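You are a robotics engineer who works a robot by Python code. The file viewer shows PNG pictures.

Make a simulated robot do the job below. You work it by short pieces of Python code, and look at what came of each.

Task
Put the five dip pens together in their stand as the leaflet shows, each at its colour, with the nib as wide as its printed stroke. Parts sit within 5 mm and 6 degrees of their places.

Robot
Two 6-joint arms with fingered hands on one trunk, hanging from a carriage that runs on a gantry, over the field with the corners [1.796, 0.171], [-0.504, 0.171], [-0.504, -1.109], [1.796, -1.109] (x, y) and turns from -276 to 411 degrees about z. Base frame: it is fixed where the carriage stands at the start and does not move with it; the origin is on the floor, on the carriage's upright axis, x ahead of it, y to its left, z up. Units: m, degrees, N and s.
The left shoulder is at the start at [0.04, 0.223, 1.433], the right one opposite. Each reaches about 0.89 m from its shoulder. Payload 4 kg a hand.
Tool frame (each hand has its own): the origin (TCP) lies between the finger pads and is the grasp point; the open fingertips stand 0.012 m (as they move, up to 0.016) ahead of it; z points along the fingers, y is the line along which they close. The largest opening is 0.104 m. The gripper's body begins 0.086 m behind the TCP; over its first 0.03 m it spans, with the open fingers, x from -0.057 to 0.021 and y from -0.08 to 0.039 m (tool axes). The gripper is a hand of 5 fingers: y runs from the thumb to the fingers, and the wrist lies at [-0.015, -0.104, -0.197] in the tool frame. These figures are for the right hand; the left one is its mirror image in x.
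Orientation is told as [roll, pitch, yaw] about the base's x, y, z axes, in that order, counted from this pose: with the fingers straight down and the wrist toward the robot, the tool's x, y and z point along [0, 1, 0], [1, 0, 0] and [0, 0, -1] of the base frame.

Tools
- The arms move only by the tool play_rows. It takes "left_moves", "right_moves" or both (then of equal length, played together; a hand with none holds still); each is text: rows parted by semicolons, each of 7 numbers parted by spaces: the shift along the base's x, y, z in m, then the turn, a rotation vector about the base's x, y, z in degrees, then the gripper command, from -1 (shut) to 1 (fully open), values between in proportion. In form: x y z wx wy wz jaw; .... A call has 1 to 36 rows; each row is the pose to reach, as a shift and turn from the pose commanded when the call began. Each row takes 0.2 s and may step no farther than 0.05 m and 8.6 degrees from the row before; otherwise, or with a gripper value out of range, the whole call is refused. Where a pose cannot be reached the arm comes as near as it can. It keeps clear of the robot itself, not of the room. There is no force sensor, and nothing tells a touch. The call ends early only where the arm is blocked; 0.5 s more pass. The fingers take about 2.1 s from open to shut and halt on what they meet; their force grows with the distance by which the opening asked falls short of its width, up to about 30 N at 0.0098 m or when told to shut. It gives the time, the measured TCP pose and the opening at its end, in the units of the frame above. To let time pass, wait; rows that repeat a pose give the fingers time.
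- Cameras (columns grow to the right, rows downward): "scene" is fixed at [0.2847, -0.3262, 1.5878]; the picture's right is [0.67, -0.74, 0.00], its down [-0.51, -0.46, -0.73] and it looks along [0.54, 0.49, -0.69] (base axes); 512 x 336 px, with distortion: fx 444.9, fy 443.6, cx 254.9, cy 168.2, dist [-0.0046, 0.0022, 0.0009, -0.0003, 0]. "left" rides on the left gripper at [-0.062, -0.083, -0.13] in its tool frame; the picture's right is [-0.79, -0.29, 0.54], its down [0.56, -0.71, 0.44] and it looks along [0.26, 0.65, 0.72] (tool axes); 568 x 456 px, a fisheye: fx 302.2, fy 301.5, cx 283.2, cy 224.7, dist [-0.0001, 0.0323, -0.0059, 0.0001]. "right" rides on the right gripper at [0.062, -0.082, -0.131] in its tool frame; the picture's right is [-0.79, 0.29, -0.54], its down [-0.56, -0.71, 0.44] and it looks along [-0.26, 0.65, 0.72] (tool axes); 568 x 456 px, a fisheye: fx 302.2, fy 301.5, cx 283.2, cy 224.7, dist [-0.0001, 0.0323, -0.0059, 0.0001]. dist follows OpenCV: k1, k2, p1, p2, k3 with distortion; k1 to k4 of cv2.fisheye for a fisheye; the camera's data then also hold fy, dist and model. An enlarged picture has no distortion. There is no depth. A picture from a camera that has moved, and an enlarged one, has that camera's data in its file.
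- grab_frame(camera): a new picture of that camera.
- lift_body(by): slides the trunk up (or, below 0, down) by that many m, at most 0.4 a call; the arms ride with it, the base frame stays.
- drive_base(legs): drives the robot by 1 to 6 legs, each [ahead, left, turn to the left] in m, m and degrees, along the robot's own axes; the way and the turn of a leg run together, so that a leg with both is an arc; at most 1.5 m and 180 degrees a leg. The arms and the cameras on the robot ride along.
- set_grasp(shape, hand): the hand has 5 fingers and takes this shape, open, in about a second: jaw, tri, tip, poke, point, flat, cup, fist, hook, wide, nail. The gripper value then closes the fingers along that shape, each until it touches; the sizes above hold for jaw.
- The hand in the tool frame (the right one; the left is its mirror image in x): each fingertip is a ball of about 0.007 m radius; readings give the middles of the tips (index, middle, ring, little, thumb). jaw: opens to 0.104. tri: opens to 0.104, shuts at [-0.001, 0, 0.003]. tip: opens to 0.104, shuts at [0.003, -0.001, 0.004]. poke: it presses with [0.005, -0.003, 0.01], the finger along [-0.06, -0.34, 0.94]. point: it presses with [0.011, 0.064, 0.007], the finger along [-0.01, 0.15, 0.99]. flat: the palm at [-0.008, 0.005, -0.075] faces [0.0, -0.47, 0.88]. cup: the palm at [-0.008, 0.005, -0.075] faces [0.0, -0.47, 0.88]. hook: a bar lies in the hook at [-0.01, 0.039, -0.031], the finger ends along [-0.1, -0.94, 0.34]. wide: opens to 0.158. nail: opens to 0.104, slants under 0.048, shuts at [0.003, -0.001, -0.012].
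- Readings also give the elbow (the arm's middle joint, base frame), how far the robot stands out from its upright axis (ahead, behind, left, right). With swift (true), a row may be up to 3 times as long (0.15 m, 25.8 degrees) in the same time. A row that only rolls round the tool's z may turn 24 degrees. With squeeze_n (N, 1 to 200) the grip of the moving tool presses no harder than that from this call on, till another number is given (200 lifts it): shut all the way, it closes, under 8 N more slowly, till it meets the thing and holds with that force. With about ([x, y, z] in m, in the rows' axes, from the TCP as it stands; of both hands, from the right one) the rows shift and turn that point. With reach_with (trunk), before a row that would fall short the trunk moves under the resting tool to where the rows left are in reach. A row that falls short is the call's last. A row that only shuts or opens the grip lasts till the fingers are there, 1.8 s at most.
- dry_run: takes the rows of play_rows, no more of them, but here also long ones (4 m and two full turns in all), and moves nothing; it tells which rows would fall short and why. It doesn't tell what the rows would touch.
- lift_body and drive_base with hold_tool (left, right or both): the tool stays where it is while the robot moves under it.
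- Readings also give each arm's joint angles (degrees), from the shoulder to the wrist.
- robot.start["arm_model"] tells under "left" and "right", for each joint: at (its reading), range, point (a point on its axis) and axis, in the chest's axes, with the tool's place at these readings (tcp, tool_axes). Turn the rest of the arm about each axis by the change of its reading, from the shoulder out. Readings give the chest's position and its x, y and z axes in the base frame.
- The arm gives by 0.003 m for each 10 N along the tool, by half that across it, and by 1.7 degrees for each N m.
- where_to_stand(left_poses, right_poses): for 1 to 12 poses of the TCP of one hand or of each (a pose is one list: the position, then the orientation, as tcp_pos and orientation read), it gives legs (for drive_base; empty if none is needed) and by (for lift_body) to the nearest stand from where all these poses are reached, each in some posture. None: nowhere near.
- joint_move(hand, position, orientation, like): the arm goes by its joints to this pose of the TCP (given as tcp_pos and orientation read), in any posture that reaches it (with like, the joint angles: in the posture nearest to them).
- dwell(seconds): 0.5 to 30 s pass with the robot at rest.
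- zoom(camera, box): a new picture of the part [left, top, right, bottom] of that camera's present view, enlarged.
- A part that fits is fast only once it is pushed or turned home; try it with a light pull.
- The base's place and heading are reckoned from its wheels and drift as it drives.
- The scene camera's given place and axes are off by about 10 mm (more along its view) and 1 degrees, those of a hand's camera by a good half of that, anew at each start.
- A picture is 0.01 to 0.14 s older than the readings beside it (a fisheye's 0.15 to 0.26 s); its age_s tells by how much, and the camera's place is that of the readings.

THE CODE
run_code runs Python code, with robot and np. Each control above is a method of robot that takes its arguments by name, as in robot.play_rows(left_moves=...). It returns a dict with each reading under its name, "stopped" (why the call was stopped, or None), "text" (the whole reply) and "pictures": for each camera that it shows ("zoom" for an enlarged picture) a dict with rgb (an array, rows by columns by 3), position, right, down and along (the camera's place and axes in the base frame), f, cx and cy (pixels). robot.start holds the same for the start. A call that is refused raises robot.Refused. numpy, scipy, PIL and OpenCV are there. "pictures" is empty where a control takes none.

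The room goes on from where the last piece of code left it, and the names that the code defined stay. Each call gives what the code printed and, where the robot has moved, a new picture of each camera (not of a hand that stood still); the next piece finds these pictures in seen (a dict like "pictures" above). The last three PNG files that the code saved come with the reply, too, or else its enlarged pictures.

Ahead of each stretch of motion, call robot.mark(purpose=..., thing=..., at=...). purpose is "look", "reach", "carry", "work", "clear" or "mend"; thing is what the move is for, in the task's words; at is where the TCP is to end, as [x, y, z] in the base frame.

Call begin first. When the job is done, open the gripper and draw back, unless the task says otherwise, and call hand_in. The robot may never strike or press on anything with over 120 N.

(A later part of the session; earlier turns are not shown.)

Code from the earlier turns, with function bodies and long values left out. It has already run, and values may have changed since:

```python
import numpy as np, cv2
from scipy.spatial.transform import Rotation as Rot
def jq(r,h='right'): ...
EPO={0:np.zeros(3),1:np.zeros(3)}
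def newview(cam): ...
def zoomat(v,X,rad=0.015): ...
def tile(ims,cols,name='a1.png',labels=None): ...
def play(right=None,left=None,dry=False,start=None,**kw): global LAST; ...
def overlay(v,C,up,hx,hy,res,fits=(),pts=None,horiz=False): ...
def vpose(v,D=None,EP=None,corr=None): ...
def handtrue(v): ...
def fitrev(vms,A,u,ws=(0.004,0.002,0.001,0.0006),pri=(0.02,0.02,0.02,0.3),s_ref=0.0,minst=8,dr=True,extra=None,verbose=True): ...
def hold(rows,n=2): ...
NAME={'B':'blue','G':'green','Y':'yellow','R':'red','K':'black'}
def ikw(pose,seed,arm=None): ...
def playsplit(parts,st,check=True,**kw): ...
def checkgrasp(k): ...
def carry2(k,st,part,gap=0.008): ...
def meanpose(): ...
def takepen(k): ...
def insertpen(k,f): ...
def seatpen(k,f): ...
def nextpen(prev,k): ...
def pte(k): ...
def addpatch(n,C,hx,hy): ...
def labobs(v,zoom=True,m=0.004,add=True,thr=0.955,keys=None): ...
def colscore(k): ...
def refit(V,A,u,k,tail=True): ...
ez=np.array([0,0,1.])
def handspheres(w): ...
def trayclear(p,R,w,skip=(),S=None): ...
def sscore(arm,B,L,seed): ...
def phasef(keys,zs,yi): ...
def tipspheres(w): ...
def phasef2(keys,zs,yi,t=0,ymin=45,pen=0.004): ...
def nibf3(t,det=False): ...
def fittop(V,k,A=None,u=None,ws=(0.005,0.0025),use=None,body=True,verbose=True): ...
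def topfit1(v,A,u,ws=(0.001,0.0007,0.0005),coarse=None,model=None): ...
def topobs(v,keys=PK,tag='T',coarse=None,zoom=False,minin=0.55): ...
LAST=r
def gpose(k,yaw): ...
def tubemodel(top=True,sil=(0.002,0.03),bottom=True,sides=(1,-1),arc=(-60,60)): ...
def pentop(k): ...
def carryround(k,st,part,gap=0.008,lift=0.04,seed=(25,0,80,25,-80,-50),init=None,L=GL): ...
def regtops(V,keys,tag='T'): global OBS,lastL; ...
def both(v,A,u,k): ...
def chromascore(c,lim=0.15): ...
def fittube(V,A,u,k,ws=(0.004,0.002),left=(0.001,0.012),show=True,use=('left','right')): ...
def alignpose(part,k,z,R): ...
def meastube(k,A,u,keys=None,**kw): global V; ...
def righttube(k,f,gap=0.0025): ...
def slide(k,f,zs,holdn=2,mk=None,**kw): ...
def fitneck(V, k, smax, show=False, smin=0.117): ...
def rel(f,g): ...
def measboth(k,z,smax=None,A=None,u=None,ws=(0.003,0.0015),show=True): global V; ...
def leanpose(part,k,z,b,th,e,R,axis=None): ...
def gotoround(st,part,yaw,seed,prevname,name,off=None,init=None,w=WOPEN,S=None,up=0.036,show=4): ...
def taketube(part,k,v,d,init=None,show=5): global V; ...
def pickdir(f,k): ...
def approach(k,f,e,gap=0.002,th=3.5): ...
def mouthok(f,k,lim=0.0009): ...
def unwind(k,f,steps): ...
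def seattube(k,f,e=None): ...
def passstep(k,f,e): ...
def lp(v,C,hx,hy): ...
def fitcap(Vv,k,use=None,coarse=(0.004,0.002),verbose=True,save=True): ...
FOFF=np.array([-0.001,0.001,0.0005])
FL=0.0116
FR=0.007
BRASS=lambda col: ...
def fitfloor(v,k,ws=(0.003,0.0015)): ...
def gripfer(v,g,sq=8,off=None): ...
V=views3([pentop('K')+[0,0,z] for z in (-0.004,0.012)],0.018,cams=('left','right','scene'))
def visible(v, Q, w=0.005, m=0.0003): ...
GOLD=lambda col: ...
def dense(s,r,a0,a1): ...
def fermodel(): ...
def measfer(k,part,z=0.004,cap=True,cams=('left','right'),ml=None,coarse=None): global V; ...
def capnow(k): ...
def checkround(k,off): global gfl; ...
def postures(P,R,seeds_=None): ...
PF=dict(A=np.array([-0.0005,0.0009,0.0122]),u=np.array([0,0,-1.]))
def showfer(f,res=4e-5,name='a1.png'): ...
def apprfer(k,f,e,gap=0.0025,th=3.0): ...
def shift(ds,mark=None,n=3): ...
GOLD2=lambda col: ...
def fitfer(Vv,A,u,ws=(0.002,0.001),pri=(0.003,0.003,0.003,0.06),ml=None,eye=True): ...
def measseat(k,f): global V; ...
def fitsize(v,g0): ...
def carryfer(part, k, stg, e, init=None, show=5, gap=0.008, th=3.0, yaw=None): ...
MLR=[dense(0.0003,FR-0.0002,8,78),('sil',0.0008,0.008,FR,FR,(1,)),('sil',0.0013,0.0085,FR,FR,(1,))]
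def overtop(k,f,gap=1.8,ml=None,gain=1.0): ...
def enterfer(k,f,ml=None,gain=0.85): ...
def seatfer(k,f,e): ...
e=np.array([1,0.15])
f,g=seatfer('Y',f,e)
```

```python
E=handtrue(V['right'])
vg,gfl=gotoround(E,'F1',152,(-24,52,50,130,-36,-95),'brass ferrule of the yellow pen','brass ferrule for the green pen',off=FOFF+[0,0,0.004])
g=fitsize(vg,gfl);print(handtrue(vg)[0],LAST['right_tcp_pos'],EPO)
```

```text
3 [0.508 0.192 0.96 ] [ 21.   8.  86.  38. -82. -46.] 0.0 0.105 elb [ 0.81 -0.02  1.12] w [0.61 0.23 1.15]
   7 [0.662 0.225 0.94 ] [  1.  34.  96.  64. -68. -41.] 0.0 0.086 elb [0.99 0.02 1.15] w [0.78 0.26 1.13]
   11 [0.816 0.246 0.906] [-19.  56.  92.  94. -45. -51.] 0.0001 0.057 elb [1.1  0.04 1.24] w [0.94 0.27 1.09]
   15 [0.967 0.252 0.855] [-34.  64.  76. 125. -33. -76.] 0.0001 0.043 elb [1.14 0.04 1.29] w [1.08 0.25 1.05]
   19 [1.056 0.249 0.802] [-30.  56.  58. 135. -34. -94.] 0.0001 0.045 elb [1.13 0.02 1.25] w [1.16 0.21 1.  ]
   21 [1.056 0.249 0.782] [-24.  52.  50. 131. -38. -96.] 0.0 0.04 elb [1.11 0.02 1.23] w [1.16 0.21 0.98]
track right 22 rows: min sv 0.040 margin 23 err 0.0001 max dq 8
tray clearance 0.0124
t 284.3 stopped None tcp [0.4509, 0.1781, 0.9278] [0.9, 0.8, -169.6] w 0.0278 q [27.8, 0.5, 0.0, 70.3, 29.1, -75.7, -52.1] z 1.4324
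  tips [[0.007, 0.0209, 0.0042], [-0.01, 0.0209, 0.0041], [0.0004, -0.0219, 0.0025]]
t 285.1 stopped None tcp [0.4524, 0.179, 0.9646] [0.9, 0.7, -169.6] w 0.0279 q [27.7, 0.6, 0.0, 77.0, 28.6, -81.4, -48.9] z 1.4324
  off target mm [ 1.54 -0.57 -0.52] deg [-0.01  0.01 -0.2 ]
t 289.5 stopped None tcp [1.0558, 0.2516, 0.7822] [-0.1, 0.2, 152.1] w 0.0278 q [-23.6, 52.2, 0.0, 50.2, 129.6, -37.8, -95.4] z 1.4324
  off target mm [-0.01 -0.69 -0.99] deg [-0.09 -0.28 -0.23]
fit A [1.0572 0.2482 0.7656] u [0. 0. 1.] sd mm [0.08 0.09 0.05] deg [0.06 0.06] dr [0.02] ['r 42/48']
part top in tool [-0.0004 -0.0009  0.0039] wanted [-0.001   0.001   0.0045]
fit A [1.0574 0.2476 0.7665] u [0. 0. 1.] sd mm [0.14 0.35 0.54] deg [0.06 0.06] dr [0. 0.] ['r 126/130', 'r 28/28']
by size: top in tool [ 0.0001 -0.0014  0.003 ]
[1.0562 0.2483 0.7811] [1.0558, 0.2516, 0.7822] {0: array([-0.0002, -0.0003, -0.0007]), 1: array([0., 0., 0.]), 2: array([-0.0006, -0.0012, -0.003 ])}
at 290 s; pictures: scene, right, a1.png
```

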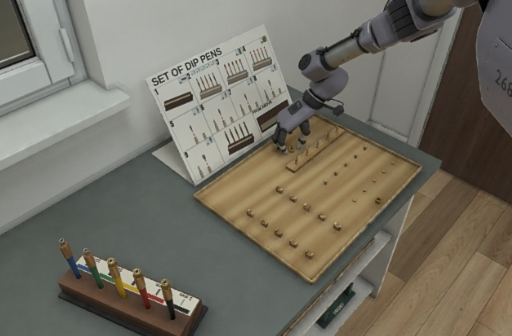

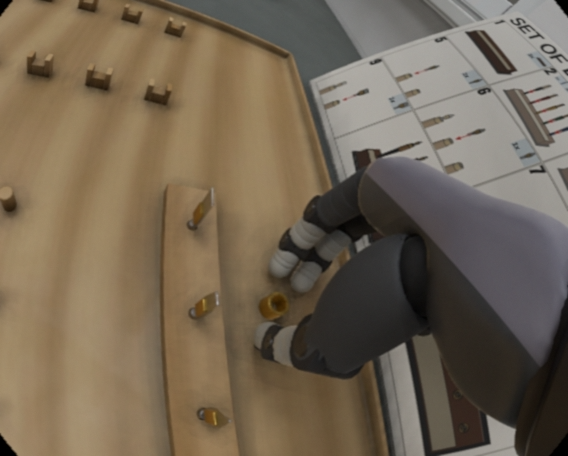

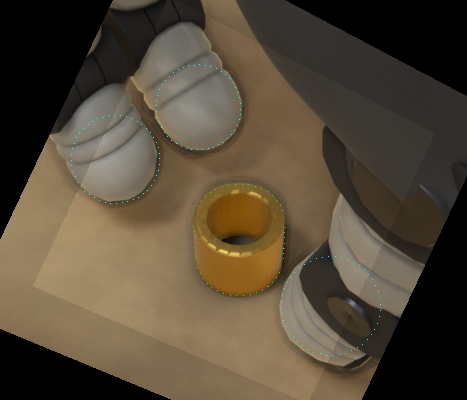

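```python
V_F1=vg;ims=[]
for i in (0,1,2):
    X=np.array([1.017+0.048*i,0.2013+0.0008*i,0.793]);zoomat(vg,X,0.02);zoomat(vg,X,0.012);zoomat(vg,X-[0,0,0.015],0.012);zoomat(vg,X+[0,0,0.012],0.012)
    ims.append(overlay(vg,X,ez,0.011,0.017,5e-5))
tile(ims,3,'a2.png');print(vpose(vg)[0])
g2=dict(A=(g['A']+gfl['A'])/2)
stg=gripfer(vg,g2);T=np.array(LAST['right_fingertips'])[[0,1,4]];assert 0.015<T[0,1]-T[2,1]<0.027
e=np.array([0.7,0.7])
carryfer('F1','G',stg,e)
f=measfer('G',PF,0.008,coarse=(0.003,0.0015),ml=MLR)
```

```text
[1.0934 0.1543 0.9148]
t 291.7 stopped None tcp [1.0574, 0.2495, 0.7786] [-0.2, 0.2, 152.1] w 0.0038 q [-23.3, 51.8, 0.0, 49.5, 129.6, -38.0, -96.1] z 1.4324
  off target mm [-0.03  0.63 -0.33] deg [ 0.17 -0.01  0.02]
[[0.0057, 0.0118, 0.0045], [-0.0101, 0.0077, 0.0036], [0.0, -0.0116, 0.0026]]
   4 [0.957 0.259 0.857] [-32.  63.  77. 122. -32. -72.] 0.0001 0.043 elb [1.13 0.04 1.28] w [1.07 0.25 1.05]
   9 [0.765 0.265 0.919] [-11.  50.  91.  83. -49. -41.] 0.0001 0.062 elb [1.07 0.04 1.21] w [0.89 0.28 1.1 ]
   14 [0.567 0.25  0.951] [ 16.  20.  86.  48. -70. -35.] 0.0 0.093 elb [0.88 0.01 1.13] w [0.69 0.27 1.14]
   19 [0.431 0.231 0.952] [ 33.   3.  65.  28. -68. -39.] 0.0 0.089 elb [ 0.74 -0.01  1.16] w [0.54 0.24 1.14]
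   23 [0.431 0.231 0.949] [ 33.   3.  65.  28. -67. -39.] 0.0 0.088 elb [ 0.74 -0.01  1.16] w [0.54 0.24 1.14]
track right 24 rows: min sv 0.042 margin 26 err 0.0001 max dq 8
t 296.8 stopped None tcp [0.4317, 0.2294, 0.9482] [2.7, -2.0, 175.2] w 0.0041 q [32.5, 2.8, 0.0, 64.8, 28.4, -67.6, -39.3] z 1.4324
  off target mm [ 0.86 -0.74 -0.33] deg [-0.25  0.16 -0.02]
  registered [('left', (7, 0.12), ['tR', 'tY', 'sY', 'sG', 'sB', 'e0', 'e1']), ('right', (14, 0.14), ['sK', 'tR', 'sR', 'tY', 'sY', 'tG', 'sG', 'tB', 'sB', 'e1', 'e2', 'e3', 'e4', 'e5'])]
fit A [0.4302 0.2319 0.7687] u [-0.0032 -0.0045  1.    ] sd mm [0.08 0.1  0.15] deg [0.07 0.11] dr [0.08 0.04] ['l 53/99', 'r 29/99']
   G top moved mm [-0.16 -0.12 -0.13] lean [-0.18 -0.26]
fit A [0.4292 0.2303 0.9361] u [0.0816 0.0681 0.9943] sd mm [0.14 0.11 0.13] deg [0.96 0.84] dr [0.02 0.01 0.01] ['r 35/46', 'l 24/36', 'r 26/26']
in tool [-0.0006  0.0018  0.013 ] [-0.033  -0.0376 -0.9987] | bottom-top mm [-0.39 -0.83  7.41] lean [4.86 4.16]
at 297 s; pictures: scene, right, a2.png, a1.png
```

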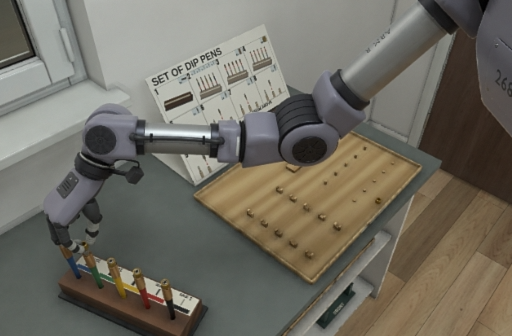

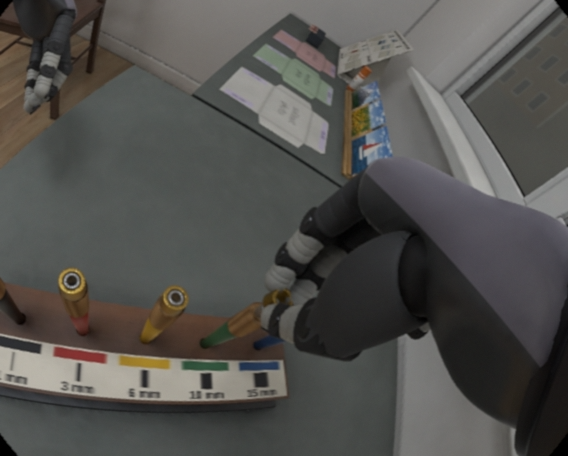

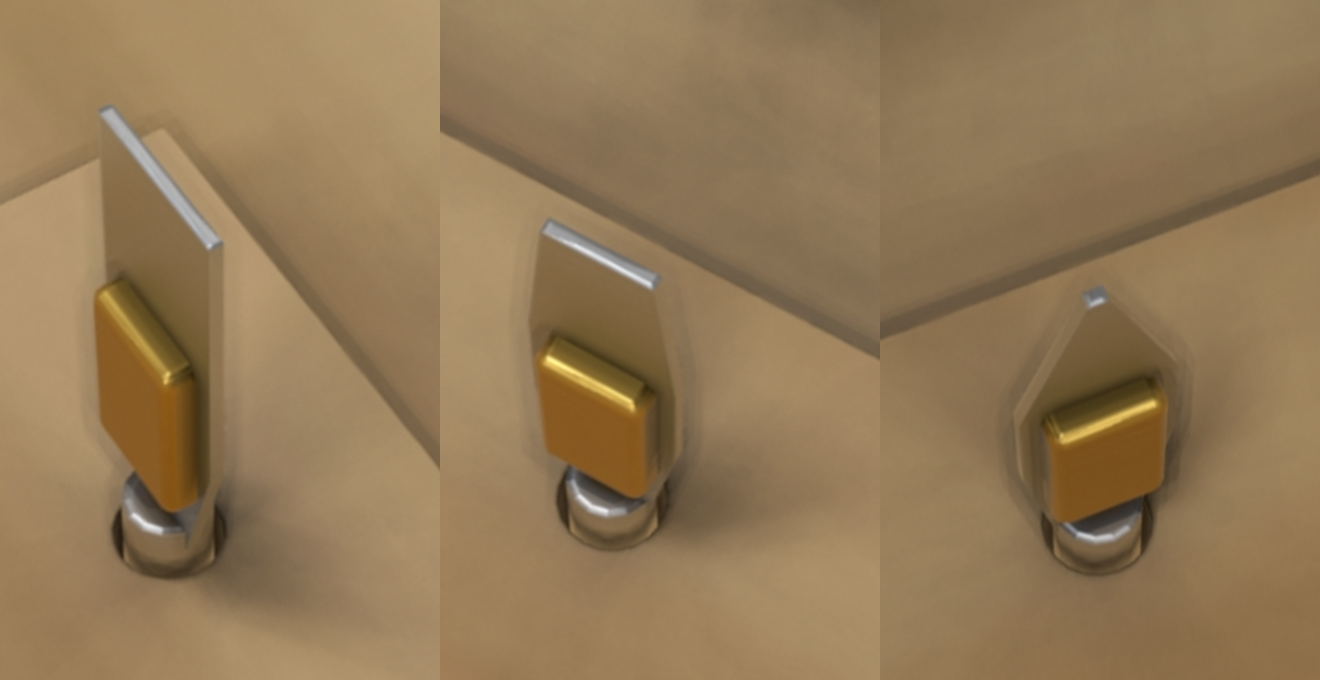

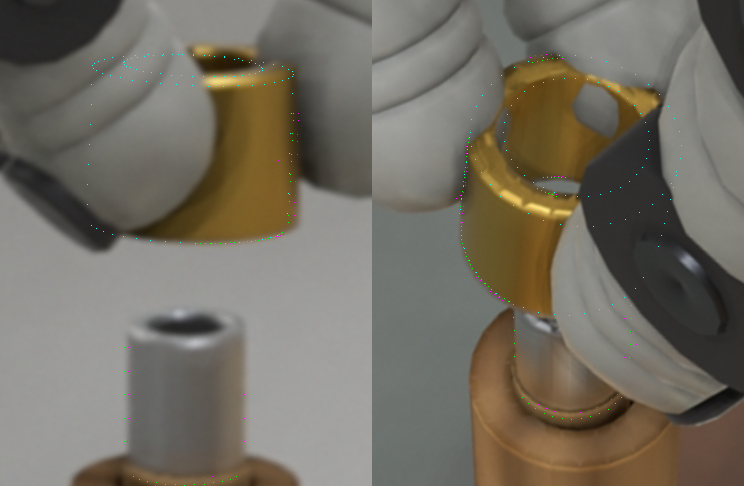

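```python
MLG=[dense(0.0003,FR-0.0002,-35,80),('sil',0.0008,0.010,FR,FR,(1,)),('sil',0.0013,0.0105,FR,FR,(1,)),('sil',0.001,0.0102,FR,FR,(1,))]
f=fitfer(V,f['A']+[0.0004,-0.0002,0],np.array([0.03,0.07,1]),ws=(0.002,0.001),ml=MLG);d=(f['A']-pentop('G'))*1e3;print(f['hand'],d,np.degrees(f['u'][:2]));showfer(f)
```

```text
fit A [0.4293 0.2303 0.9361] u [0.0895 0.065  0.9939] sd mm [0.13 0.1  0.12] deg [0.82 0.85] dr [ 0.02  0.03 -0.  ] ['r 38/46', 'l 42/60', 'r 26/26']
{'A': array([-0.0006,  0.0017,  0.0129]), 'u': array([-0.0306, -0.0457, -0.9985])} [-0.3103 -0.8608  7.4866] [5.1292 3.7257]
at 297 s; pictures: a1.png
```

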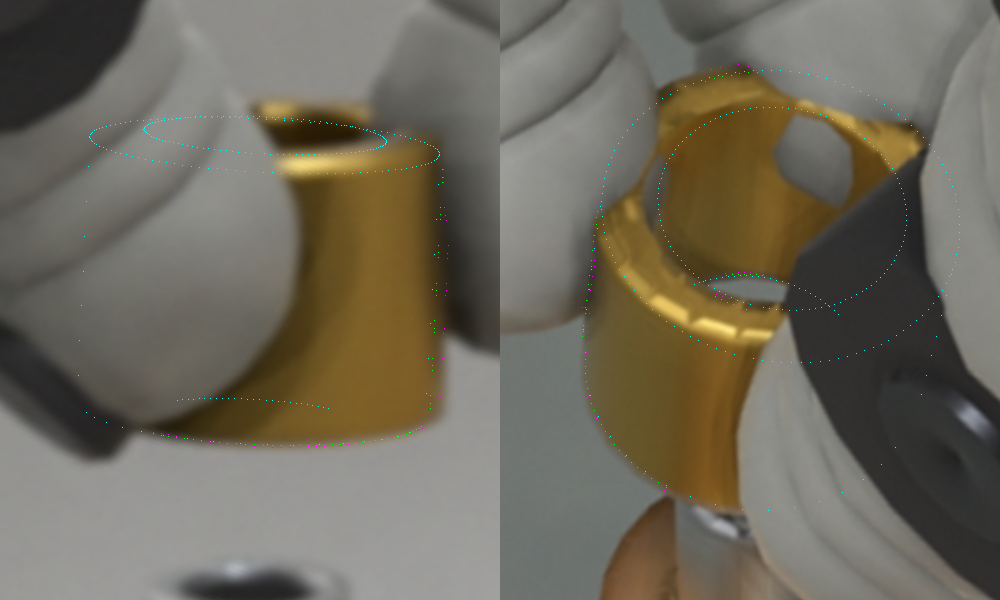

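```python
def lowsil(sg,top=0.0042): return [('sil',0.0006+o,top+o-0.0008,FR,FR,(sg,)) for o in (0,0.0002,0.0004,0.0006,0.0008)]
def fitfer(Vv,A,u,ws=(0.0025,0.0015,0.001),pri=(0.003,0.003,0.003,0.025),ml=None,eye=True):
    M=lowsil(-1,0.005)+[dense(0.0003,FR-0.0002,-85,-22),dense(FL-0.0003,FR-0.0002,196,216)];ME=[dense(0.0001,0.0049,183,203),dense(FL-0.0001,0.0050,-22,-6)]
    f=fitrev([(Vv['right'],M,GOLD2),(Vv['left'],ml,GOLD2)],A,u,ws=ws,s_ref=0.003,verbose=False,pri=(0.003,0.003,0.003,0.01),minst=20)
    f=fitrev([(Vv['right'],M,GOLD2),(Vv['left'],ml,GOLD2)]+([(Vv['right'],ME,lambda col:-GOLD(col))] if eye else []),f['A'],f['u'],ws=(0.0008,0.0006,0.0004),s_ref=0.0,pri=pri,minst=20)
    p,R=handtrue(Vv['right']);f['hand']=dict(A=(f['A']-p)@R,u=f['u']@R);return f
MLG=[dense(0.0003,FR-0.0002,-35,80)]+lowsil(1,0.0036)
p,R=handtrue(V['right'])
f=fitfer(V,p+R@f['hand']['A'],R@PF['u'],ml=MLG);d=(f['A']-pentop('G'))*1e3;print(f['hand'],d,np.degrees(f['u'][:2]));showfer(f)
```

```text
fit A [0.43   0.2301 0.9364] u [0.0484 0.0297 0.9984] sd mm [0.11 0.1  0.13] deg [0.82 1.19] dr [-0.01  0.02  0.  ] ['r 34/44', 'l 49/49', 'r 0/13']
{'A': array([-0.0004,  0.001 ,  0.0126]), 'u': array([ 0.0081, -0.0076, -0.9999])} [ 0.3407 -1.0908  7.7376] [2.7743 1.7023]
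at 297 s; pictures: a1.png
```

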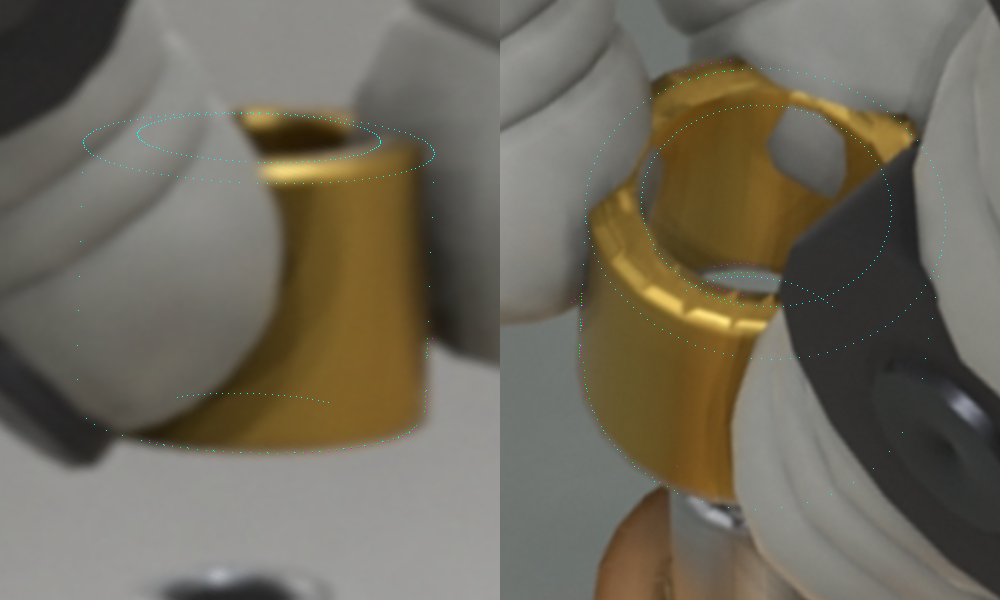

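```python
def lowsil(sg,top=0.0042): return [('sil',0.0006+o,top+o-0.0008,FR+0.00012,FR+0.00012,(sg,)) for o in (0,0.0002,0.0004,0.0006,0.0008)]
def fitfer(Vv,A,u,ws=(0.0025,0.0015,0.001),pri=(0.003,0.003,0.003,0.025),ml=None,eye=True):
    M=lowsil(-1,0.005)+[dense(0.0002,FR-0.0001,-85,-22),dense(FL-0.0003,FR-0.0001,196,216)];ME=[dense(0.0001,0.0049,183,203),dense(FL-0.0001,0.0050,-22,-6)]
    f=fitrev([(Vv['right'],M,GOLD2),(Vv['left'],ml,GOLD2)],A,u,ws=ws,s_ref=0.003,verbose=False,pri=(0.003,0.003,0.003,0.01),minst=20)
    f=fitrev([(Vv['right'],M,GOLD2),(Vv['left'],ml,GOLD2)]+([(Vv['right'],ME,lambda col:-GOLD(col))] if eye else []),f['A'],f['u'],ws=(0.0008,0.0006,0.0004),s_ref=0.0,pri=pri,minst=20)
    p,R=handtrue(Vv['right']);f['hand']=dict(A=(f['A']-p)@R,u=f['u']@R);return f
MLG=[dense(0.00015,FR-0.0001,-35,80)]+lowsil(1,0.0036)
f=fitfer(V,f['A'],R@PF['u'],ml=MLG);print(f['hand'],(f['A']-pentop('G'))*1e3,np.degrees(f['u'][:2]))
f['hand']['u']=PF['u'].copy()
f=overtop('G',f,ml=MLG)
```

```text
fit A [0.4299 0.2303 0.9365] u [0.0509 0.0342 0.9981] sd mm [0.11 0.1  0.13] deg [0.82 1.11] dr [0.01 0.03 0.  ] ['r 35/44', 'l 48/49', 'r 1/13']
{'A': array([-0.0006,  0.0011,  0.0125]), 'u': array([ 0.0035, -0.0097, -0.9999])} [ 0.2784 -0.9187  7.8601] [2.9142 1.9574]
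t 297.9 stopped None tcp [0.4316, 0.2332, 0.9428] [2.7, -2.0, 175.2] w 0.0041 q [33.1, 3.0, 0.0, 62.8, 28.8, -66.4, -40.1] z 1.4324
  off target mm [ 1.06  0.47 -0.62] deg [-0.26 -0.12 -0.11]
  registered [('left', (7, 0.08), ['tR', 'tY', 'sY', 'sG', 'sB', 'e0', 'e1']), ('right', (14, 0.1), ['sK', 'tR', 'sR', 'tY', 'sY', 'tG', 'sG', 'tB', 'sB', 'e1', 'e2', 'e3', 'e4', 'e5'])]
fit A [0.4301 0.2323 0.9302] u [0.0172 0.0285 0.9994] sd mm [0.1  0.1  0.12] deg [0.86 0.86] dr [0.01 0.01 0.02] ['r 30/44', 'l 36/49', 'r 13/13']
in tool [-0.0007  0.0015  0.0126] [ 0.0162  0.0211 -0.9996] | bottom-top mm [0.41 1.15 1.52] lean [1.17 1.89]
at 298 s; pictures: scene, right, a1.png
```

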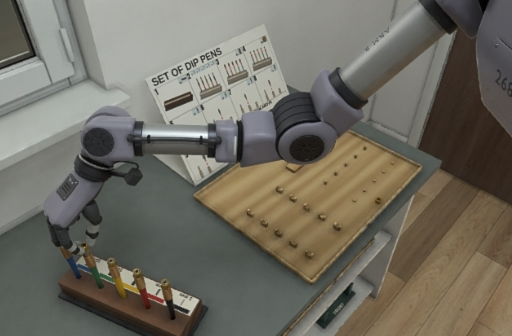

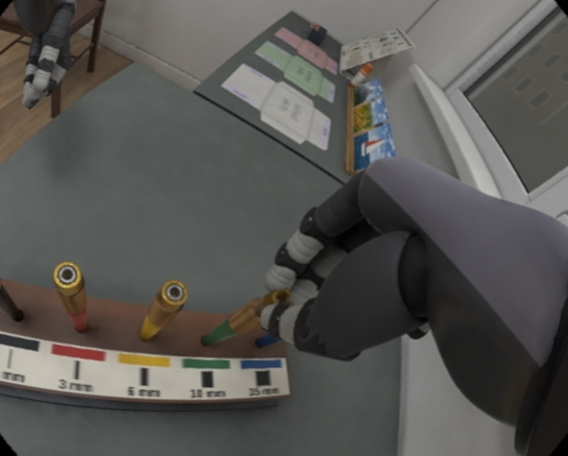

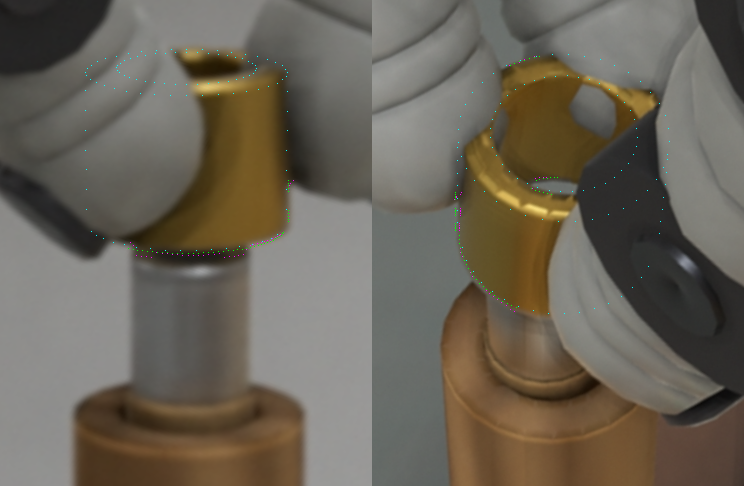

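```python
HIST=[]
_play0=play
def play(right=None,left=None,dry=False,start=None,**kw):
    q0=jq(LAST).copy();r=_play0(right,left,dry,start,**kw)
    if right and not dry: HIST.append(dict(kind='move',start=start,rows=right,q0=q0,q1=jq(LAST).copy(),tcp=np.array(LAST['right_tcp_pos'])))
    return r
_regtops0=regtops
def regtops(Vv,keys,tag='T'):
    _regtops0(Vv,keys,tag);HIST.append(dict(kind='meas',right=handtrue(Vv['right']),left=vpose(Vv['left']) if 'left' in Vv else None))
HIST.append(dict(kind='meas',right=handtrue(V['right']),left=vpose(V['left'])))
def landing():
    out=[]
    for a,m,b in zip(HIST[:-2],HIST[1:-1],HIST[2:]):
        if (a['kind'],m['kind'],b['kind'])!=('meas','move','meas'): continue
        dp=m['rows'][-1][0]-m['start'][0];dR=m['rows'][-1][1]@m['start'][1].T
        want=(a['right'][0]+dp,dR@a['right'][1]);ep=b['right'][0]-want[0];er=Rot.from_matrix(b['right'][1]@want[1].T).as_rotvec()
        qa=ikw(a['right'],m['q0']);qw=ikw(want,m['q1']);qb=ikw(b['right'],m['q1'])
        print('cmd',(dp*1e3).round(1),'err mm',(ep*1e3).round(2),'deg',np.degrees(er).round(2),'| dq cmd',(qw-qa).round(2),'q err',(qb-qw).round(2),'read',(m['q1']-m['q0']).round(1),'| left',((b['left'][0]-a['left'][0])*1e3).round(2))
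f['A']=f['A']-[0.0001,0.0002,0];f['hand']['u']=PF['u'].copy()
f,s=enterfer('G',f,MLG);landing()
```

```text
t 299.2 stopped None tcp [0.4311, 0.2322, 0.94] [2.7, -2.0, 175.2] w 0.0041 q [33.1, 2.9, 0.0, 62.1, 28.9, -65.9, -40.4] z 1.4324
  off target mm [-0.24  0.45  0.95] deg [-0.01 -0.02 -0.11]
  registered [('left', (7, 0.12), ['tR', 'tY', 'sY', 'sG', 'sB', 'e0', 'e1']), ('right', (14, 0.1), ['sK', 'tR', 'sR', 'tY', 'sY', 'tG', 'sG', 'tB', 'sB', 'e1', 'e2', 'e3', 'e4', 'e5'])]
fit A [0.4293 0.2313 0.9263] u [0.0281 0.0347 0.999 ] sd mm [0.11 0.1  0.13] deg [0.87 0.91] dr [0.02 0.01 0.  ] ['r 28/44', 'l 38/49', 'r 6/13']
in tool [-0.0006  0.0015  0.0125] [ 0.0107  0.0103 -0.9999] | bottom-top mm [-0.31  0.17 -2.35] lean [1.79 2.25]
  pen top moved mm [0.46 0.59 0.  ]
  sleeve bottom at s 157.65, off axis mm [-0.76 -0.43] lean [1.47 2.01]
cmd [-0.3 -0.8 -3.7] err mm [-0.54 -0.1  -0.26] deg [-0.1  -0.02  0.02] | dq cmd [-0.02 -0.1  -0.63  0.03  0.58 -0.29] q err [ 0.14 -0.02 -0.27  0.05  0.04 -0.03] read [ 0.  -0.1 -0.7  0.1  0.5 -0.3] | left [-0.    0.02 -0.02]
at 299 s; pictures: scene, right, a1.png
```

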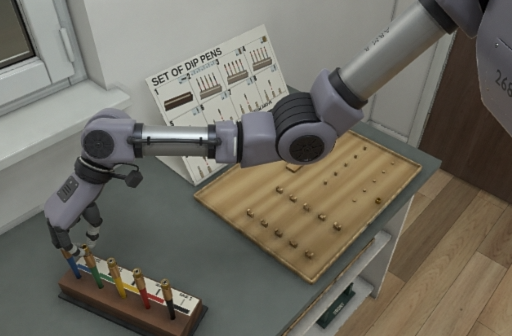

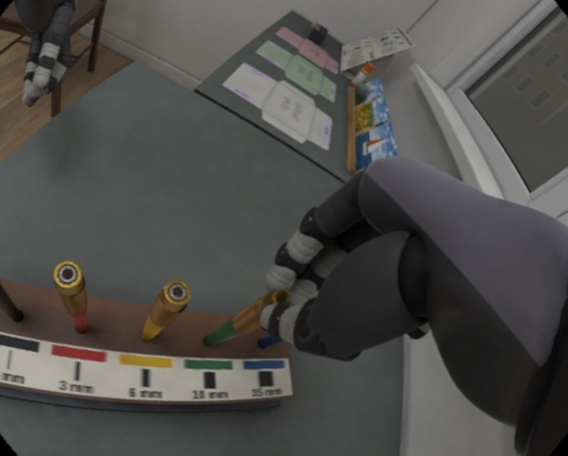

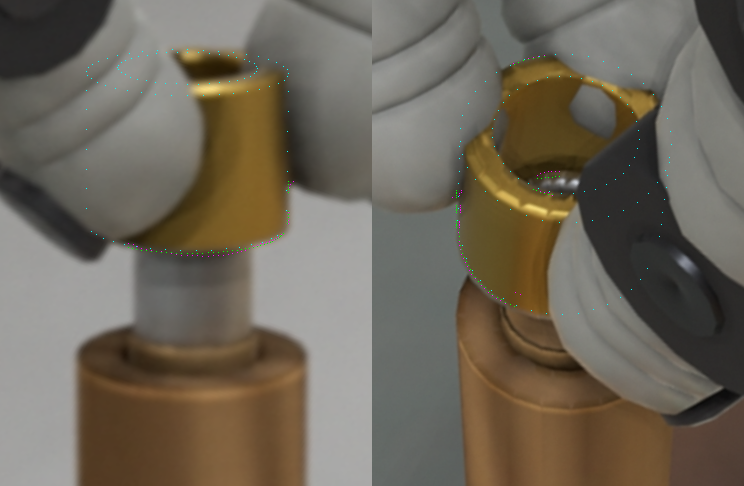

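```python
f['hand']['u']=PF['u'].copy()
f,g=seatfer('G',f,e);landing()
```

```text
t 301.9 stopped None tcp [0.4302, 0.2308, 0.9295] [-0.6, 0.2, 175.2] w 0.0043 q [33.1, 1.1, 0.0, 60.6, 23.4, -64.2, -40.6] z 1.4324
  off target mm [0.44 0.83 0.53] deg [ 0.38 -0.16 -0.18]
  registered [('left', (7, 0.13), ['tR', 'tY', 'sY', 'sG', 'sB', 'e0', 'e1']), ('right', (13, 0.09), ['tR', 'sR', 'tY', 'sY', 'tG', 'sG', 'tB', 'sB', 'e1', 'e2', 'e3', 'e4', 'e5'])]
ferrule bottom by the hand, mm from top [ -0.29   0.53 -11.89]
  pen top moved mm [0.01 0.8  0.  ]
cmd [-0.3 -0.8 -3.7] err mm [-0.54 -0.1  -0.26] deg [-0.1  -0.02  0.02] | dq cmd [-0.02 -0.1  -0.63  0.03  0.58 -0.29] q err [ 0.14 -0.02 -0.27  0.05  0.04 -0.03] read [ 0.  -0.1 -0.7  0.1  0.5 -0.3] | left [-0.    0.02 -0.02]
cmd [ -0.2  -0.7 -10.1] err mm [-0.34  0.4   0.6 ] deg [ 0.35 -0.08 -0.03] | dq cmd [-0.02 -1.68 -1.47 -5.09  1.59 -0.24] q err [-0.04 -0.13  0.15 -0.45  0.08  0.05] read [ 0.  -1.8 -1.5 -5.5  1.7 -0.2] | left [-0.02  0.06 -0.01]
at 302 s; pictures: scene, right, a1.png
```

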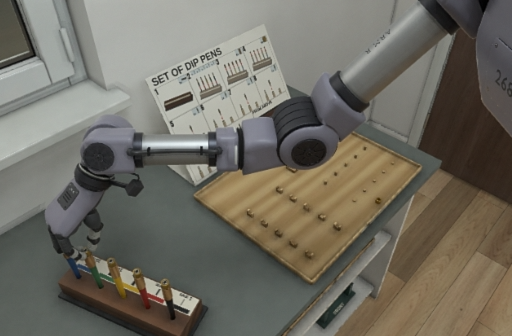

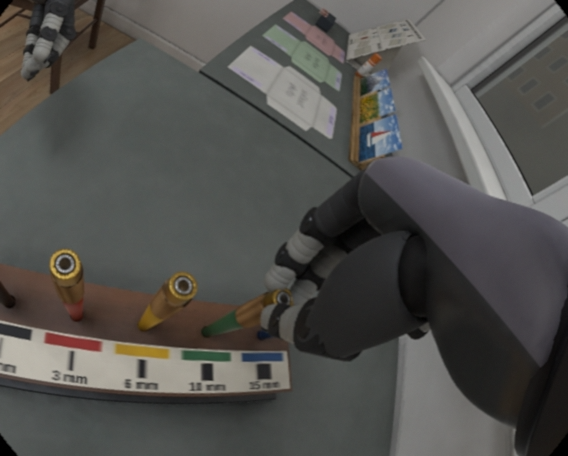

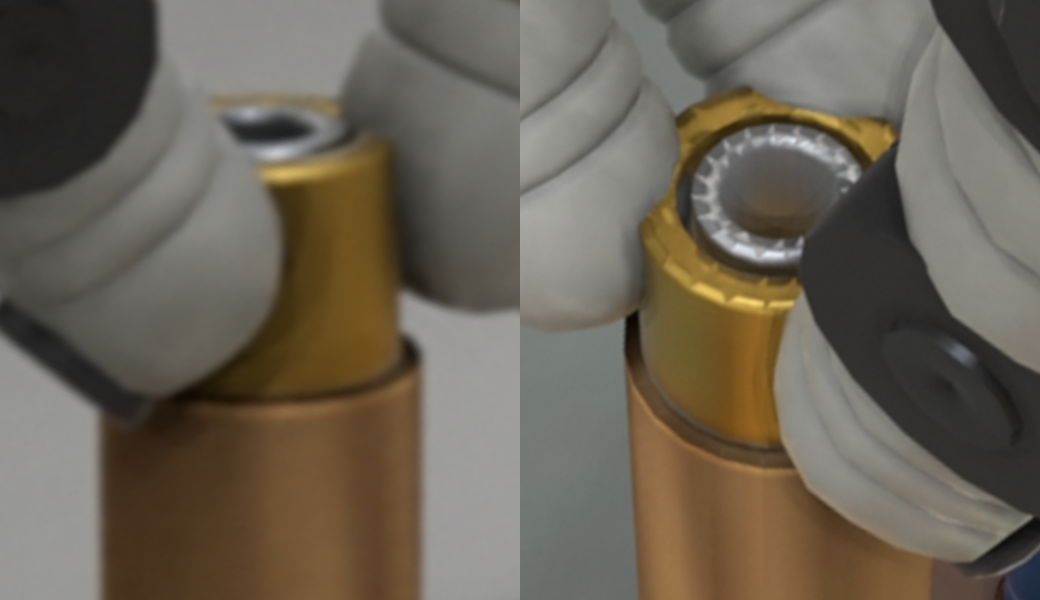

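```python
E=handtrue(V['right'])
vg,gfl=gotoround(E,'F5',15,(-48,8,96,-23,-74,141),'brass ferrule of the green pen','brass ferrule for the blue pen',off=FOFF+[0,0,0.005])
g=fitsize(vg,gfl);print(handtrue(vg)[0],LAST['right_tcp_pos'])
```

```text
3 [0.474 0.215 0.961] [ 23.   1.  82.  15. -72. -25.] 0.0 0.107 elb [ 0.77 -0.05  1.13] w [0.57 0.2  1.16]
   7 [0.591 0.172 0.949] [  2.   0. 105.  -3. -74.   7.] 0.0 0.097 elb [ 0.86 -0.13  1.09] w [0.67 0.12 1.15]
   11 [0.711 0.124 0.93 ] [-16.  -0. 116. -19. -74.  38.] 0.0 0.088 elb [ 0.94 -0.2   1.09] w [0.75 0.04 1.14]
   15 [0.831 0.072 0.9  ] [-33.   2. 119. -29. -76.  73.] 0.0 0.086 elb [ 1.02 -0.25  1.13] w [ 0.82 -0.01  1.11]
   19 [0.952 0.015 0.86 ] [-46.   6. 115. -29. -79. 110.] 0.0 0.09 elb [ 1.08 -0.27  1.17] w [ 0.89 -0.05  1.06]
   23 [ 1.054 -0.035  0.823] [-53.  10. 107. -21. -80. 140.] 0.0 0.094 elb [ 1.12 -0.27  1.2 ] w [ 0.96 -0.08  1.02]
   26 [ 1.054 -0.035  0.783] [-48.   8.  97. -23. -75. 141.] 0.0001 0.097 elb [ 1.1  -0.27  1.18] w [ 0.96 -0.08  0.98]
track right 27 rows: min sv 0.086 margin 13 err 0.0001 max dq 9
tray clearance 0.0059
t 303.5 stopped None tcp [0.4303, 0.2309, 0.9294] [-0.6, 0.2, 175.2] w 0.0268 q [33.2, 1.1, 0.0, 60.5, 23.5, -64.1, -40.7] z 1.4324
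  tips [[0.0077, 0.021, 0.0035], [-0.0102, 0.022, 0.0039], [-0.0002, -0.0227, 0.0029]]
t 304.4 stopped None tcp [0.4335, 0.2307, 0.9646] [-0.6, 0.2, 175.2] w 0.0268 q [32.4, 1.0, 0.0, 68.1, 22.3, -70.4, -37.7] z 1.4324
  off target mm [ 0.68 -1.48 -0.48] deg [-0.01 -0.05 -0.13]
t 309.8 stopped None tcp [1.0545, -0.034, 0.7825] [0.1, 0.0, 15.1] w 0.0268 q [-48.0, 8.4, 0.0, 96.5, -23.0, -74.5, 141.2] z 1.4324
  off target mm [ 0.26 -0.38 -2.51] deg [ 0.08  0.13 -0.08]
fit A [ 1.0544 -0.0376  0.7656] u [ 0. -0.  1.] sd mm [0.09 0.08 0.05] deg [0.06 0.06] dr [-0.] ['r 37/48']
part top in tool [-0.0025 -0.0001  0.0033] wanted [-0.001   0.001   0.0055]
fit A [ 1.0545 -0.0376  0.7655] u [ 0.0001 -0.      1.    ] sd mm [0.33 0.17 0.51] deg [0.06 0.06] dr [ 0. -0.] ['r 116/130', 'r 28/28']
by size: top in tool [-0.0025 -0.0001  0.0034]
[ 1.0539 -0.0352  0.7805] [1.0545, -0.034, 0.7825]
at 310 s; pictures: scene, right, a1.png
```

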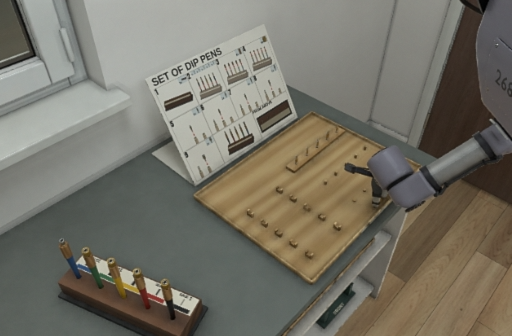

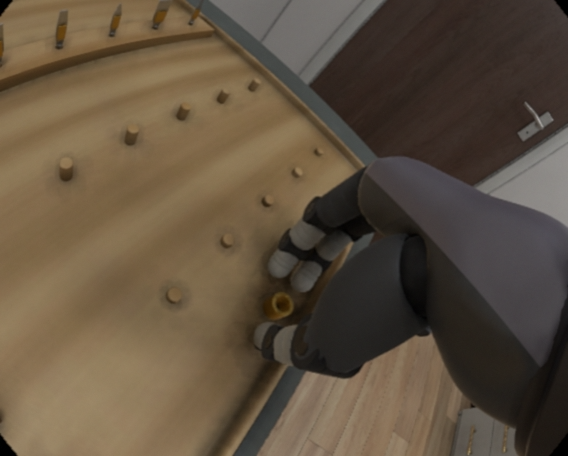

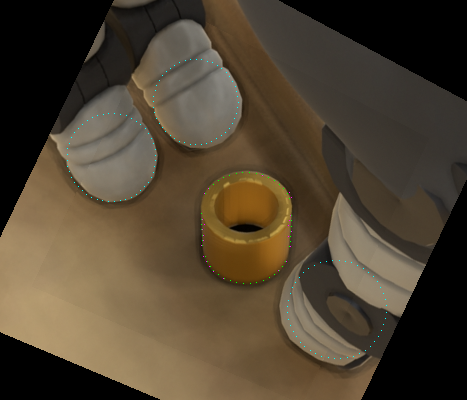

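```python
V_F5=vg;ims=[]
for i in range(5):
    X=np.array([1.017+0.048*i,0.2013+0.0008*i,0.793]);zoomat(vg,X,0.02)
    ims.append(overlay(vg,X,ez,0.011,0.022,8e-5))
tile(ims,5,'a2.png');print(vpose(vg)[0])
stg=gripfer(vg,g);T=np.array(LAST['right_fingertips'])[[0,1,4]];assert 0.015<T[0,1]-T[2,1]<0.027
e=np.array([0.4,0.92])
carryfer('F5','B',stg,e)
MLB=[dense(0.00015,FR-0.0001,-70,70)]+lowsil(1,0.003)+lowsil(-1,0.003)
f=measfer('B',PF,0.008,coarse=(0.003,0.0015),ml=MLB)
```

```text
[0.9622 0.0074 0.9143]
t 311.6 stopped None tcp [1.0554, -0.0336, 0.7803] [0.1, 0.0, 15.2] w 0.0032 q [-47.7, 8.0, 0.0, 95.9, -23.4, -74.2, 141.2] z 1.4325
  off target mm [ 0.7  -0.09  0.94] deg [ 0.02 -0.08 -0.04]
[[0.0064, 0.0083, 0.0049], [-0.0098, 0.0092, 0.003], [-0.0009, -0.0132, 0.0032]]
   4 [0.96  0.016 0.854] [-45.   6. 113. -28. -81. 116.] 0.0 0.091 elb [ 1.08 -0.27  1.17] w [ 0.89 -0.05  1.06]
   9 [0.784 0.11  0.91 ] [-23.   2. 115. -28. -79.  70.] 0.0 0.089 elb [ 0.98 -0.22  1.1 ] w [0.78 0.02 1.12]
   14 [0.603 0.199 0.945] [  4.   1. 100. -11. -73.  29.] 0.0 0.099 elb [ 0.85 -0.12  1.09] w [0.66 0.13 1.15]
   19 [0.43  0.276 0.96 ] [ 36.   2.  60.  13. -61. -15.] 0.0001 0.089 elb [ 0.73 -0.    1.17] w [0.53 0.25 1.16]
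   24 [0.411 0.284 0.949] [ 41.   1.  49.  16. -55. -20.] 0.0 0.069 elb [0.71 0.01 1.19] w [0.52 0.26 1.15]
   25 [0.411 0.284 0.949] [ 41.   1.  49.  16. -55. -20.] 0.0 0.069 elb [0.71 0.01 1.19] w [0.52 0.26 1.15]
track right 26 rows: min sv 0.069 margin 16 err 0.0001 max dq 11
t 316.9 stopped None tcp [0.4115, 0.2832, 0.9524] [2.9, -0.4, 155.2] w 0.0024 q [40.7, 1.5, 0.0, 49.8, 15.9, -55.7, -19.9] z 1.4324
  off target mm [-0.72 -0.01  2.99] deg [ 0.28  0.24 -0.04]
  registered [('left', (7, 0.12), ['tR', 'tY', 'sY', 'sG', 'sB', 'e0', 'e1']), ('right', (13, 0.09), ['tR', 'sR', 'tY', 'sY', 'tG', 'sG', 'tB', 'sB', 'e1', 'e2', 'e3', 'e4', 'e5'])]
fit A [0.4106 0.283  0.7687] u [0.001  0.0007 1.    ] sd mm [0.09 0.16 0.17] deg [0.07 0.13] dr [0.07 0.02] ['l 59/99', 'r 38/99']
   B top moved mm [ 0.31 -0.82 -0.12] lean [0.06 0.04]
fit A [0.4113 0.2849 0.9382] u [0.0313 0.0076 0.9995] sd mm [0.09 0.1  0.11] deg [0.74 0.75] dr [ 0.   -0.01  0.02] ['r 25/44', 'l 56/67', 'r 13/13']
in tool [-0.0025  0.0001  0.0138] [ 0.0297 -0.0215 -0.9993] | bottom-top mm [0.6  1.85 9.41] lean [1.73 0.39]
at 317 s; pictures: scene, right, a2.png, a1.png
```

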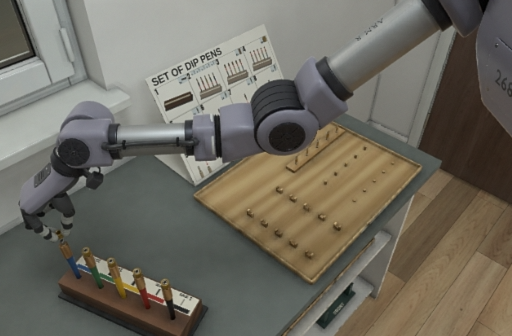

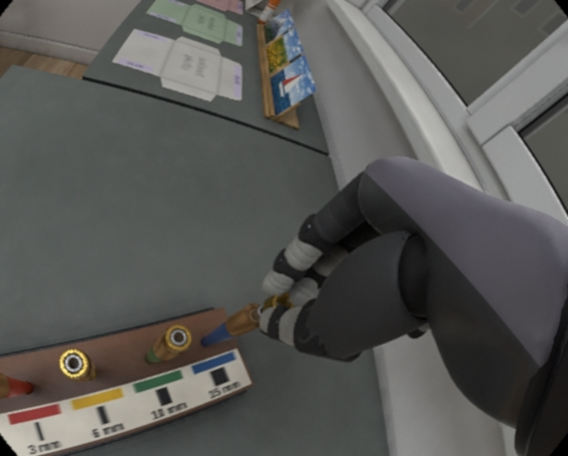

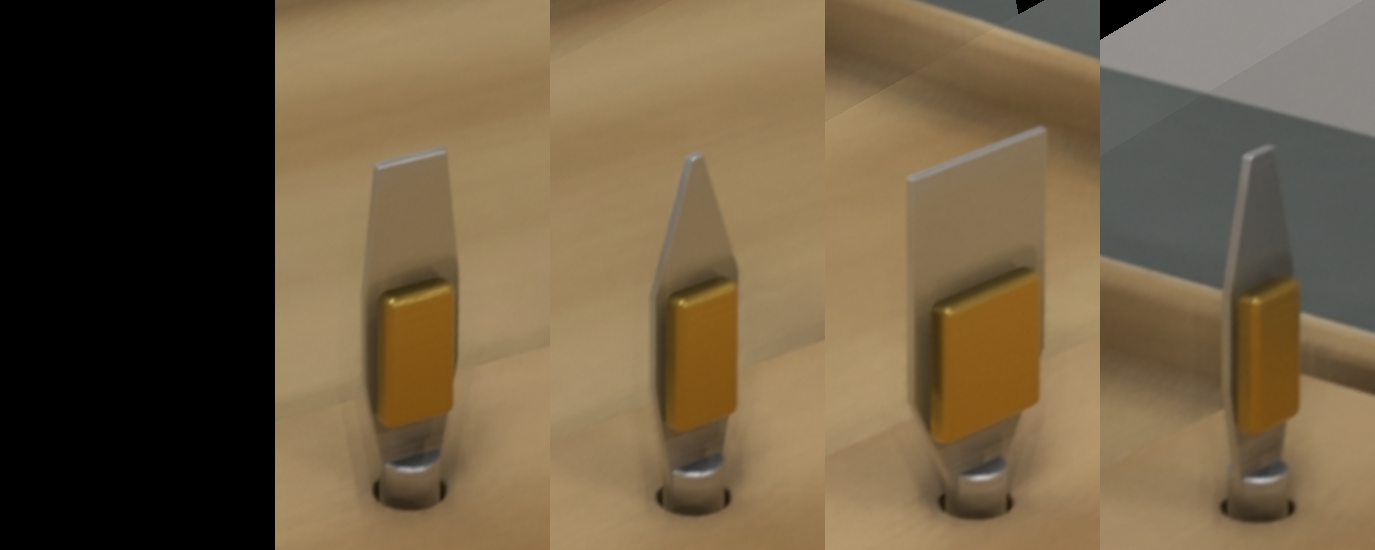

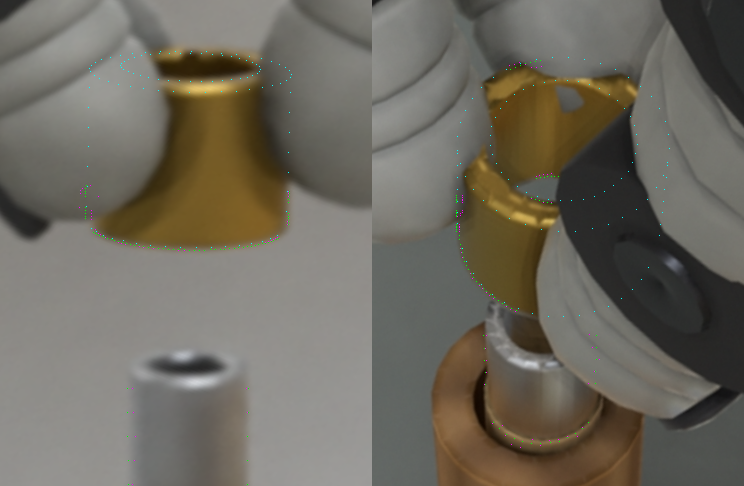

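```python
f=overtop('B',f,ml=MLB);landing()
```

```text
t 318.0 stopped None tcp [0.4106, 0.2811, 0.9448] [2.9, -0.4, 155.2] w 0.0019 q [40.9, 1.4, 0.0, 48.1, 15.9, -54.3, -20.3] z 1.4324
  off target mm [0.33 0.02 0.62] deg [ 0.02  0.01 -0.32]
  registered [('left', (7, 0.11), ['tR', 'tY', 'sY', 'sG', 'sB', 'e0', 'e1']), ('right', (13, 0.11), ['tR', 'sR', 'tY', 'sY', 'tG', 'sG', 'tB', 'sB', 'e1', 'e2', 'e3', 'e4', 'e5'])]
fit A [0.4105 0.2834 0.9308] u [ 0.0283 -0.0112  0.9995] sd mm [0.09 0.1  0.11] deg [0.82 0.75] dr [ 0.01 -0.01  0.  ] ['r 28/44', 'l 36/67', 'r 13/13']
in tool [-0.0026  0.0003  0.0138] [ 0.0474 -0.026  -0.9985] | bottom-top mm [-0.19  0.35  2.06] lean [ 1.56 -0.68]
cmd [-0.3 -0.8 -3.7] err mm [-0.54 -0.1  -0.26] deg [-0.1  -0.02  0.02] | dq cmd [-0.02 -0.1  -0.63  0.03  0.58 -0.29] q err [ 0.14 -0.02 -0.27  0.05  0.04 -0.03] read [ 0.  -0.1 -0.7  0.1  0.5 -0.3] | left [-0.    0.02 -0.02]
cmd [ -0.2  -0.7 -10.1] err mm [-0.34  0.4   0.6 ] deg [ 0.35 -0.08 -0.03] | dq cmd [-0.02 -1.68 -1.47 -5.09  1.59 -0.24] q err [-0.04 -0.13  0.15 -0.45  0.08  0.05] read [ 0.  -1.8 -1.5 -5.5  1.7 -0.2] | left [-0.02  0.06 -0.01]
cmd [-0.6 -1.9 -7.6] err mm [-0.03  0.13  0.28] deg [ 0.05  0.02 -0.04] | dq cmd [ 0.07 -0.19 -1.5   0.05  1.41 -0.33] q err [-0.03 -0.01  0.09 -0.06  0.    0.06] read [ 0.2 -0.1 -1.7  0.   1.4 -0.4] | left [-0.02 -0.04  0.01]
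at 318 s; pictures: scene, right, a1.png
```

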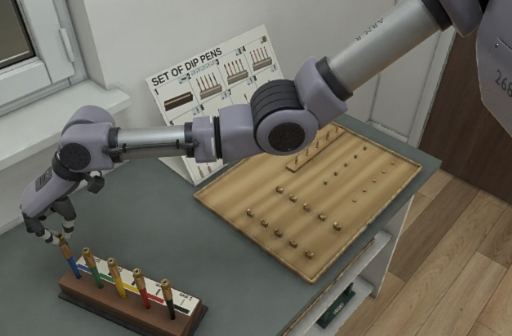

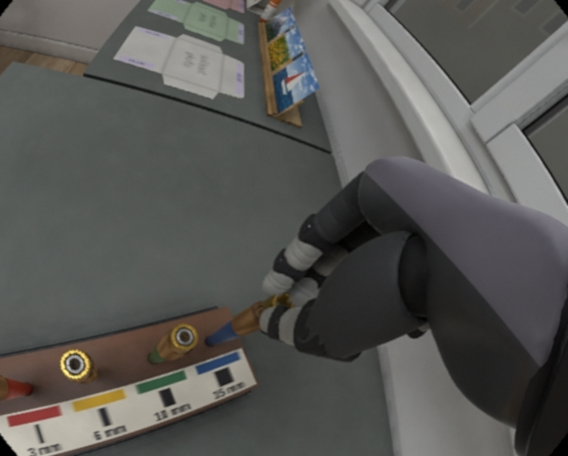

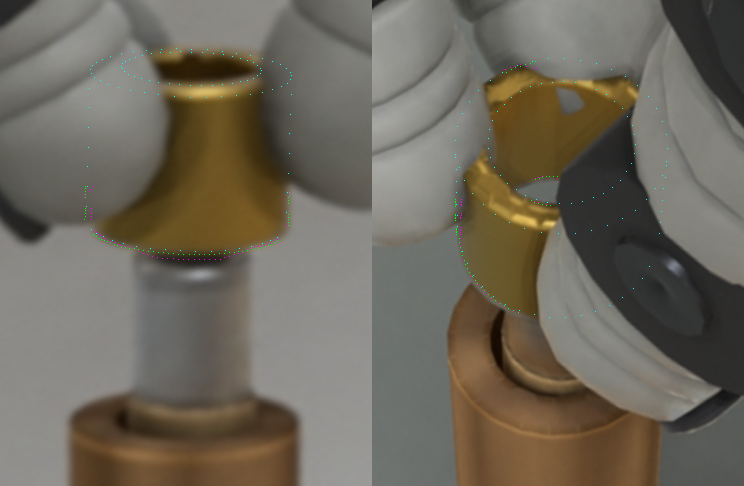

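```python
vv=newview('right');print('camera shift mm',(vv['pos']-V['right']['pos'])*1e3,(f['A']-pentop('B'))*1e3)
assert np.abs(vv['pos']-V['right']['pos']).max()<5e-4
uh=np.array([0.03,-0.02,-0.9993])
f,s=enterfer('B',f,MLB);landing()
```

```text
camera shift mm [0. 0. 0.] [-0.1852  0.3538  2.0605]
t 319.3 stopped None tcp [0.4109, 0.2824, 0.9401] [2.9, -0.4, 155.2] w 0.0022 q [41.1, 1.4, 0.0, 46.9, 16.1, -53.3, -20.6] z 1.4324
  off target mm [ 0.95 -0.92  0.69] deg [-0.03 -0.01 -0.16]
  registered [('left', (7, 0.08), ['tR', 'tY', 'sY', 'sG', 'sB', 'e0', 'e1']), ('right', (13, 0.1), ['tR', 'sR', 'tY', 'sY', 'tG', 'sG', 'tB', 'sB', 'e1', 'e2', 'e3', 'e4', 'e5'])]
fit A [0.4105 0.2835 0.9259] u [ 0.0269 -0.0234  0.9994] sd mm [0.1  0.11 0.13] deg [0.87 0.85] dr [ 0.02 -0.   -0.01] ['r 28/44', 'l 50/67', 'r 9/13']
in tool [-0.0027  0.0005  0.014 ] [ 0.059  -0.0289 -0.9978] | bottom-top mm [-0.24  0.47 -2.81] lean [ 1.48 -1.38]
  pen top moved mm [-0.28  0.31 -0.  ]
  sleeve bottom at s 157.19, off axis mm [0.03 0.18] lean [ 1.71 -1.55]
cmd [-0.3 -0.8 -3.7] err mm [-0.54 -0.1  -0.26] deg [-0.1  -0.02  0.02] | dq cmd [-0.02 -0.1  -0.63  0.03  0.58 -0.29] q err [ 0.14 -0.02 -0.27  0.05  0.04 -0.03] read [ 0.  -0.1 -0.7  0.1  0.5 -0.3] | left [-0.    0.02 -0.02]
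cmd [ -0.2  -0.7 -10.1] err mm [-0.34  0.4   0.6 ] deg [ 0.35 -0.08 -0.03] | dq cmd [-0.02 -1.68 -1.47 -5.09  1.59 -0.24] q err [-0.04 -0.13  0.15 -0.45  0.08  0.05] read [ 0.  -1.8 -1.5 -5.5  1.7 -0.2] | left [-0.02  0.06 -0.01]
cmd [-0.6 -1.9 -7.6] err mm [-0.03  0.13  0.28] deg [ 0.05  0.02 -0.04] | dq cmd [ 0.07 -0.19 -1.5   0.05  1.41 -0.33] q err [-0.03 -0.01  0.09 -0.06  0.    0.06] read [ 0.2 -0.1 -1.7  0.   1.4 -0.4] | left [-0.02 -0.04  0.01]
cmd [ 0.2 -0.3 -4.3] err mm [-0.08  0.22 -0.42] deg [0.03 0.05 0.01] | dq cmd [ 0.12 -0.01 -0.97  0.15  0.82 -0.28] q err [ 0.04  0.02 -0.15  0.08  0.16 -0.09] read [ 0.2  0.  -1.2  0.2  1.  -0.3] | left [-0.03 -0.04  0.06]
at 319 s; pictures: scene, right, a1.png
```

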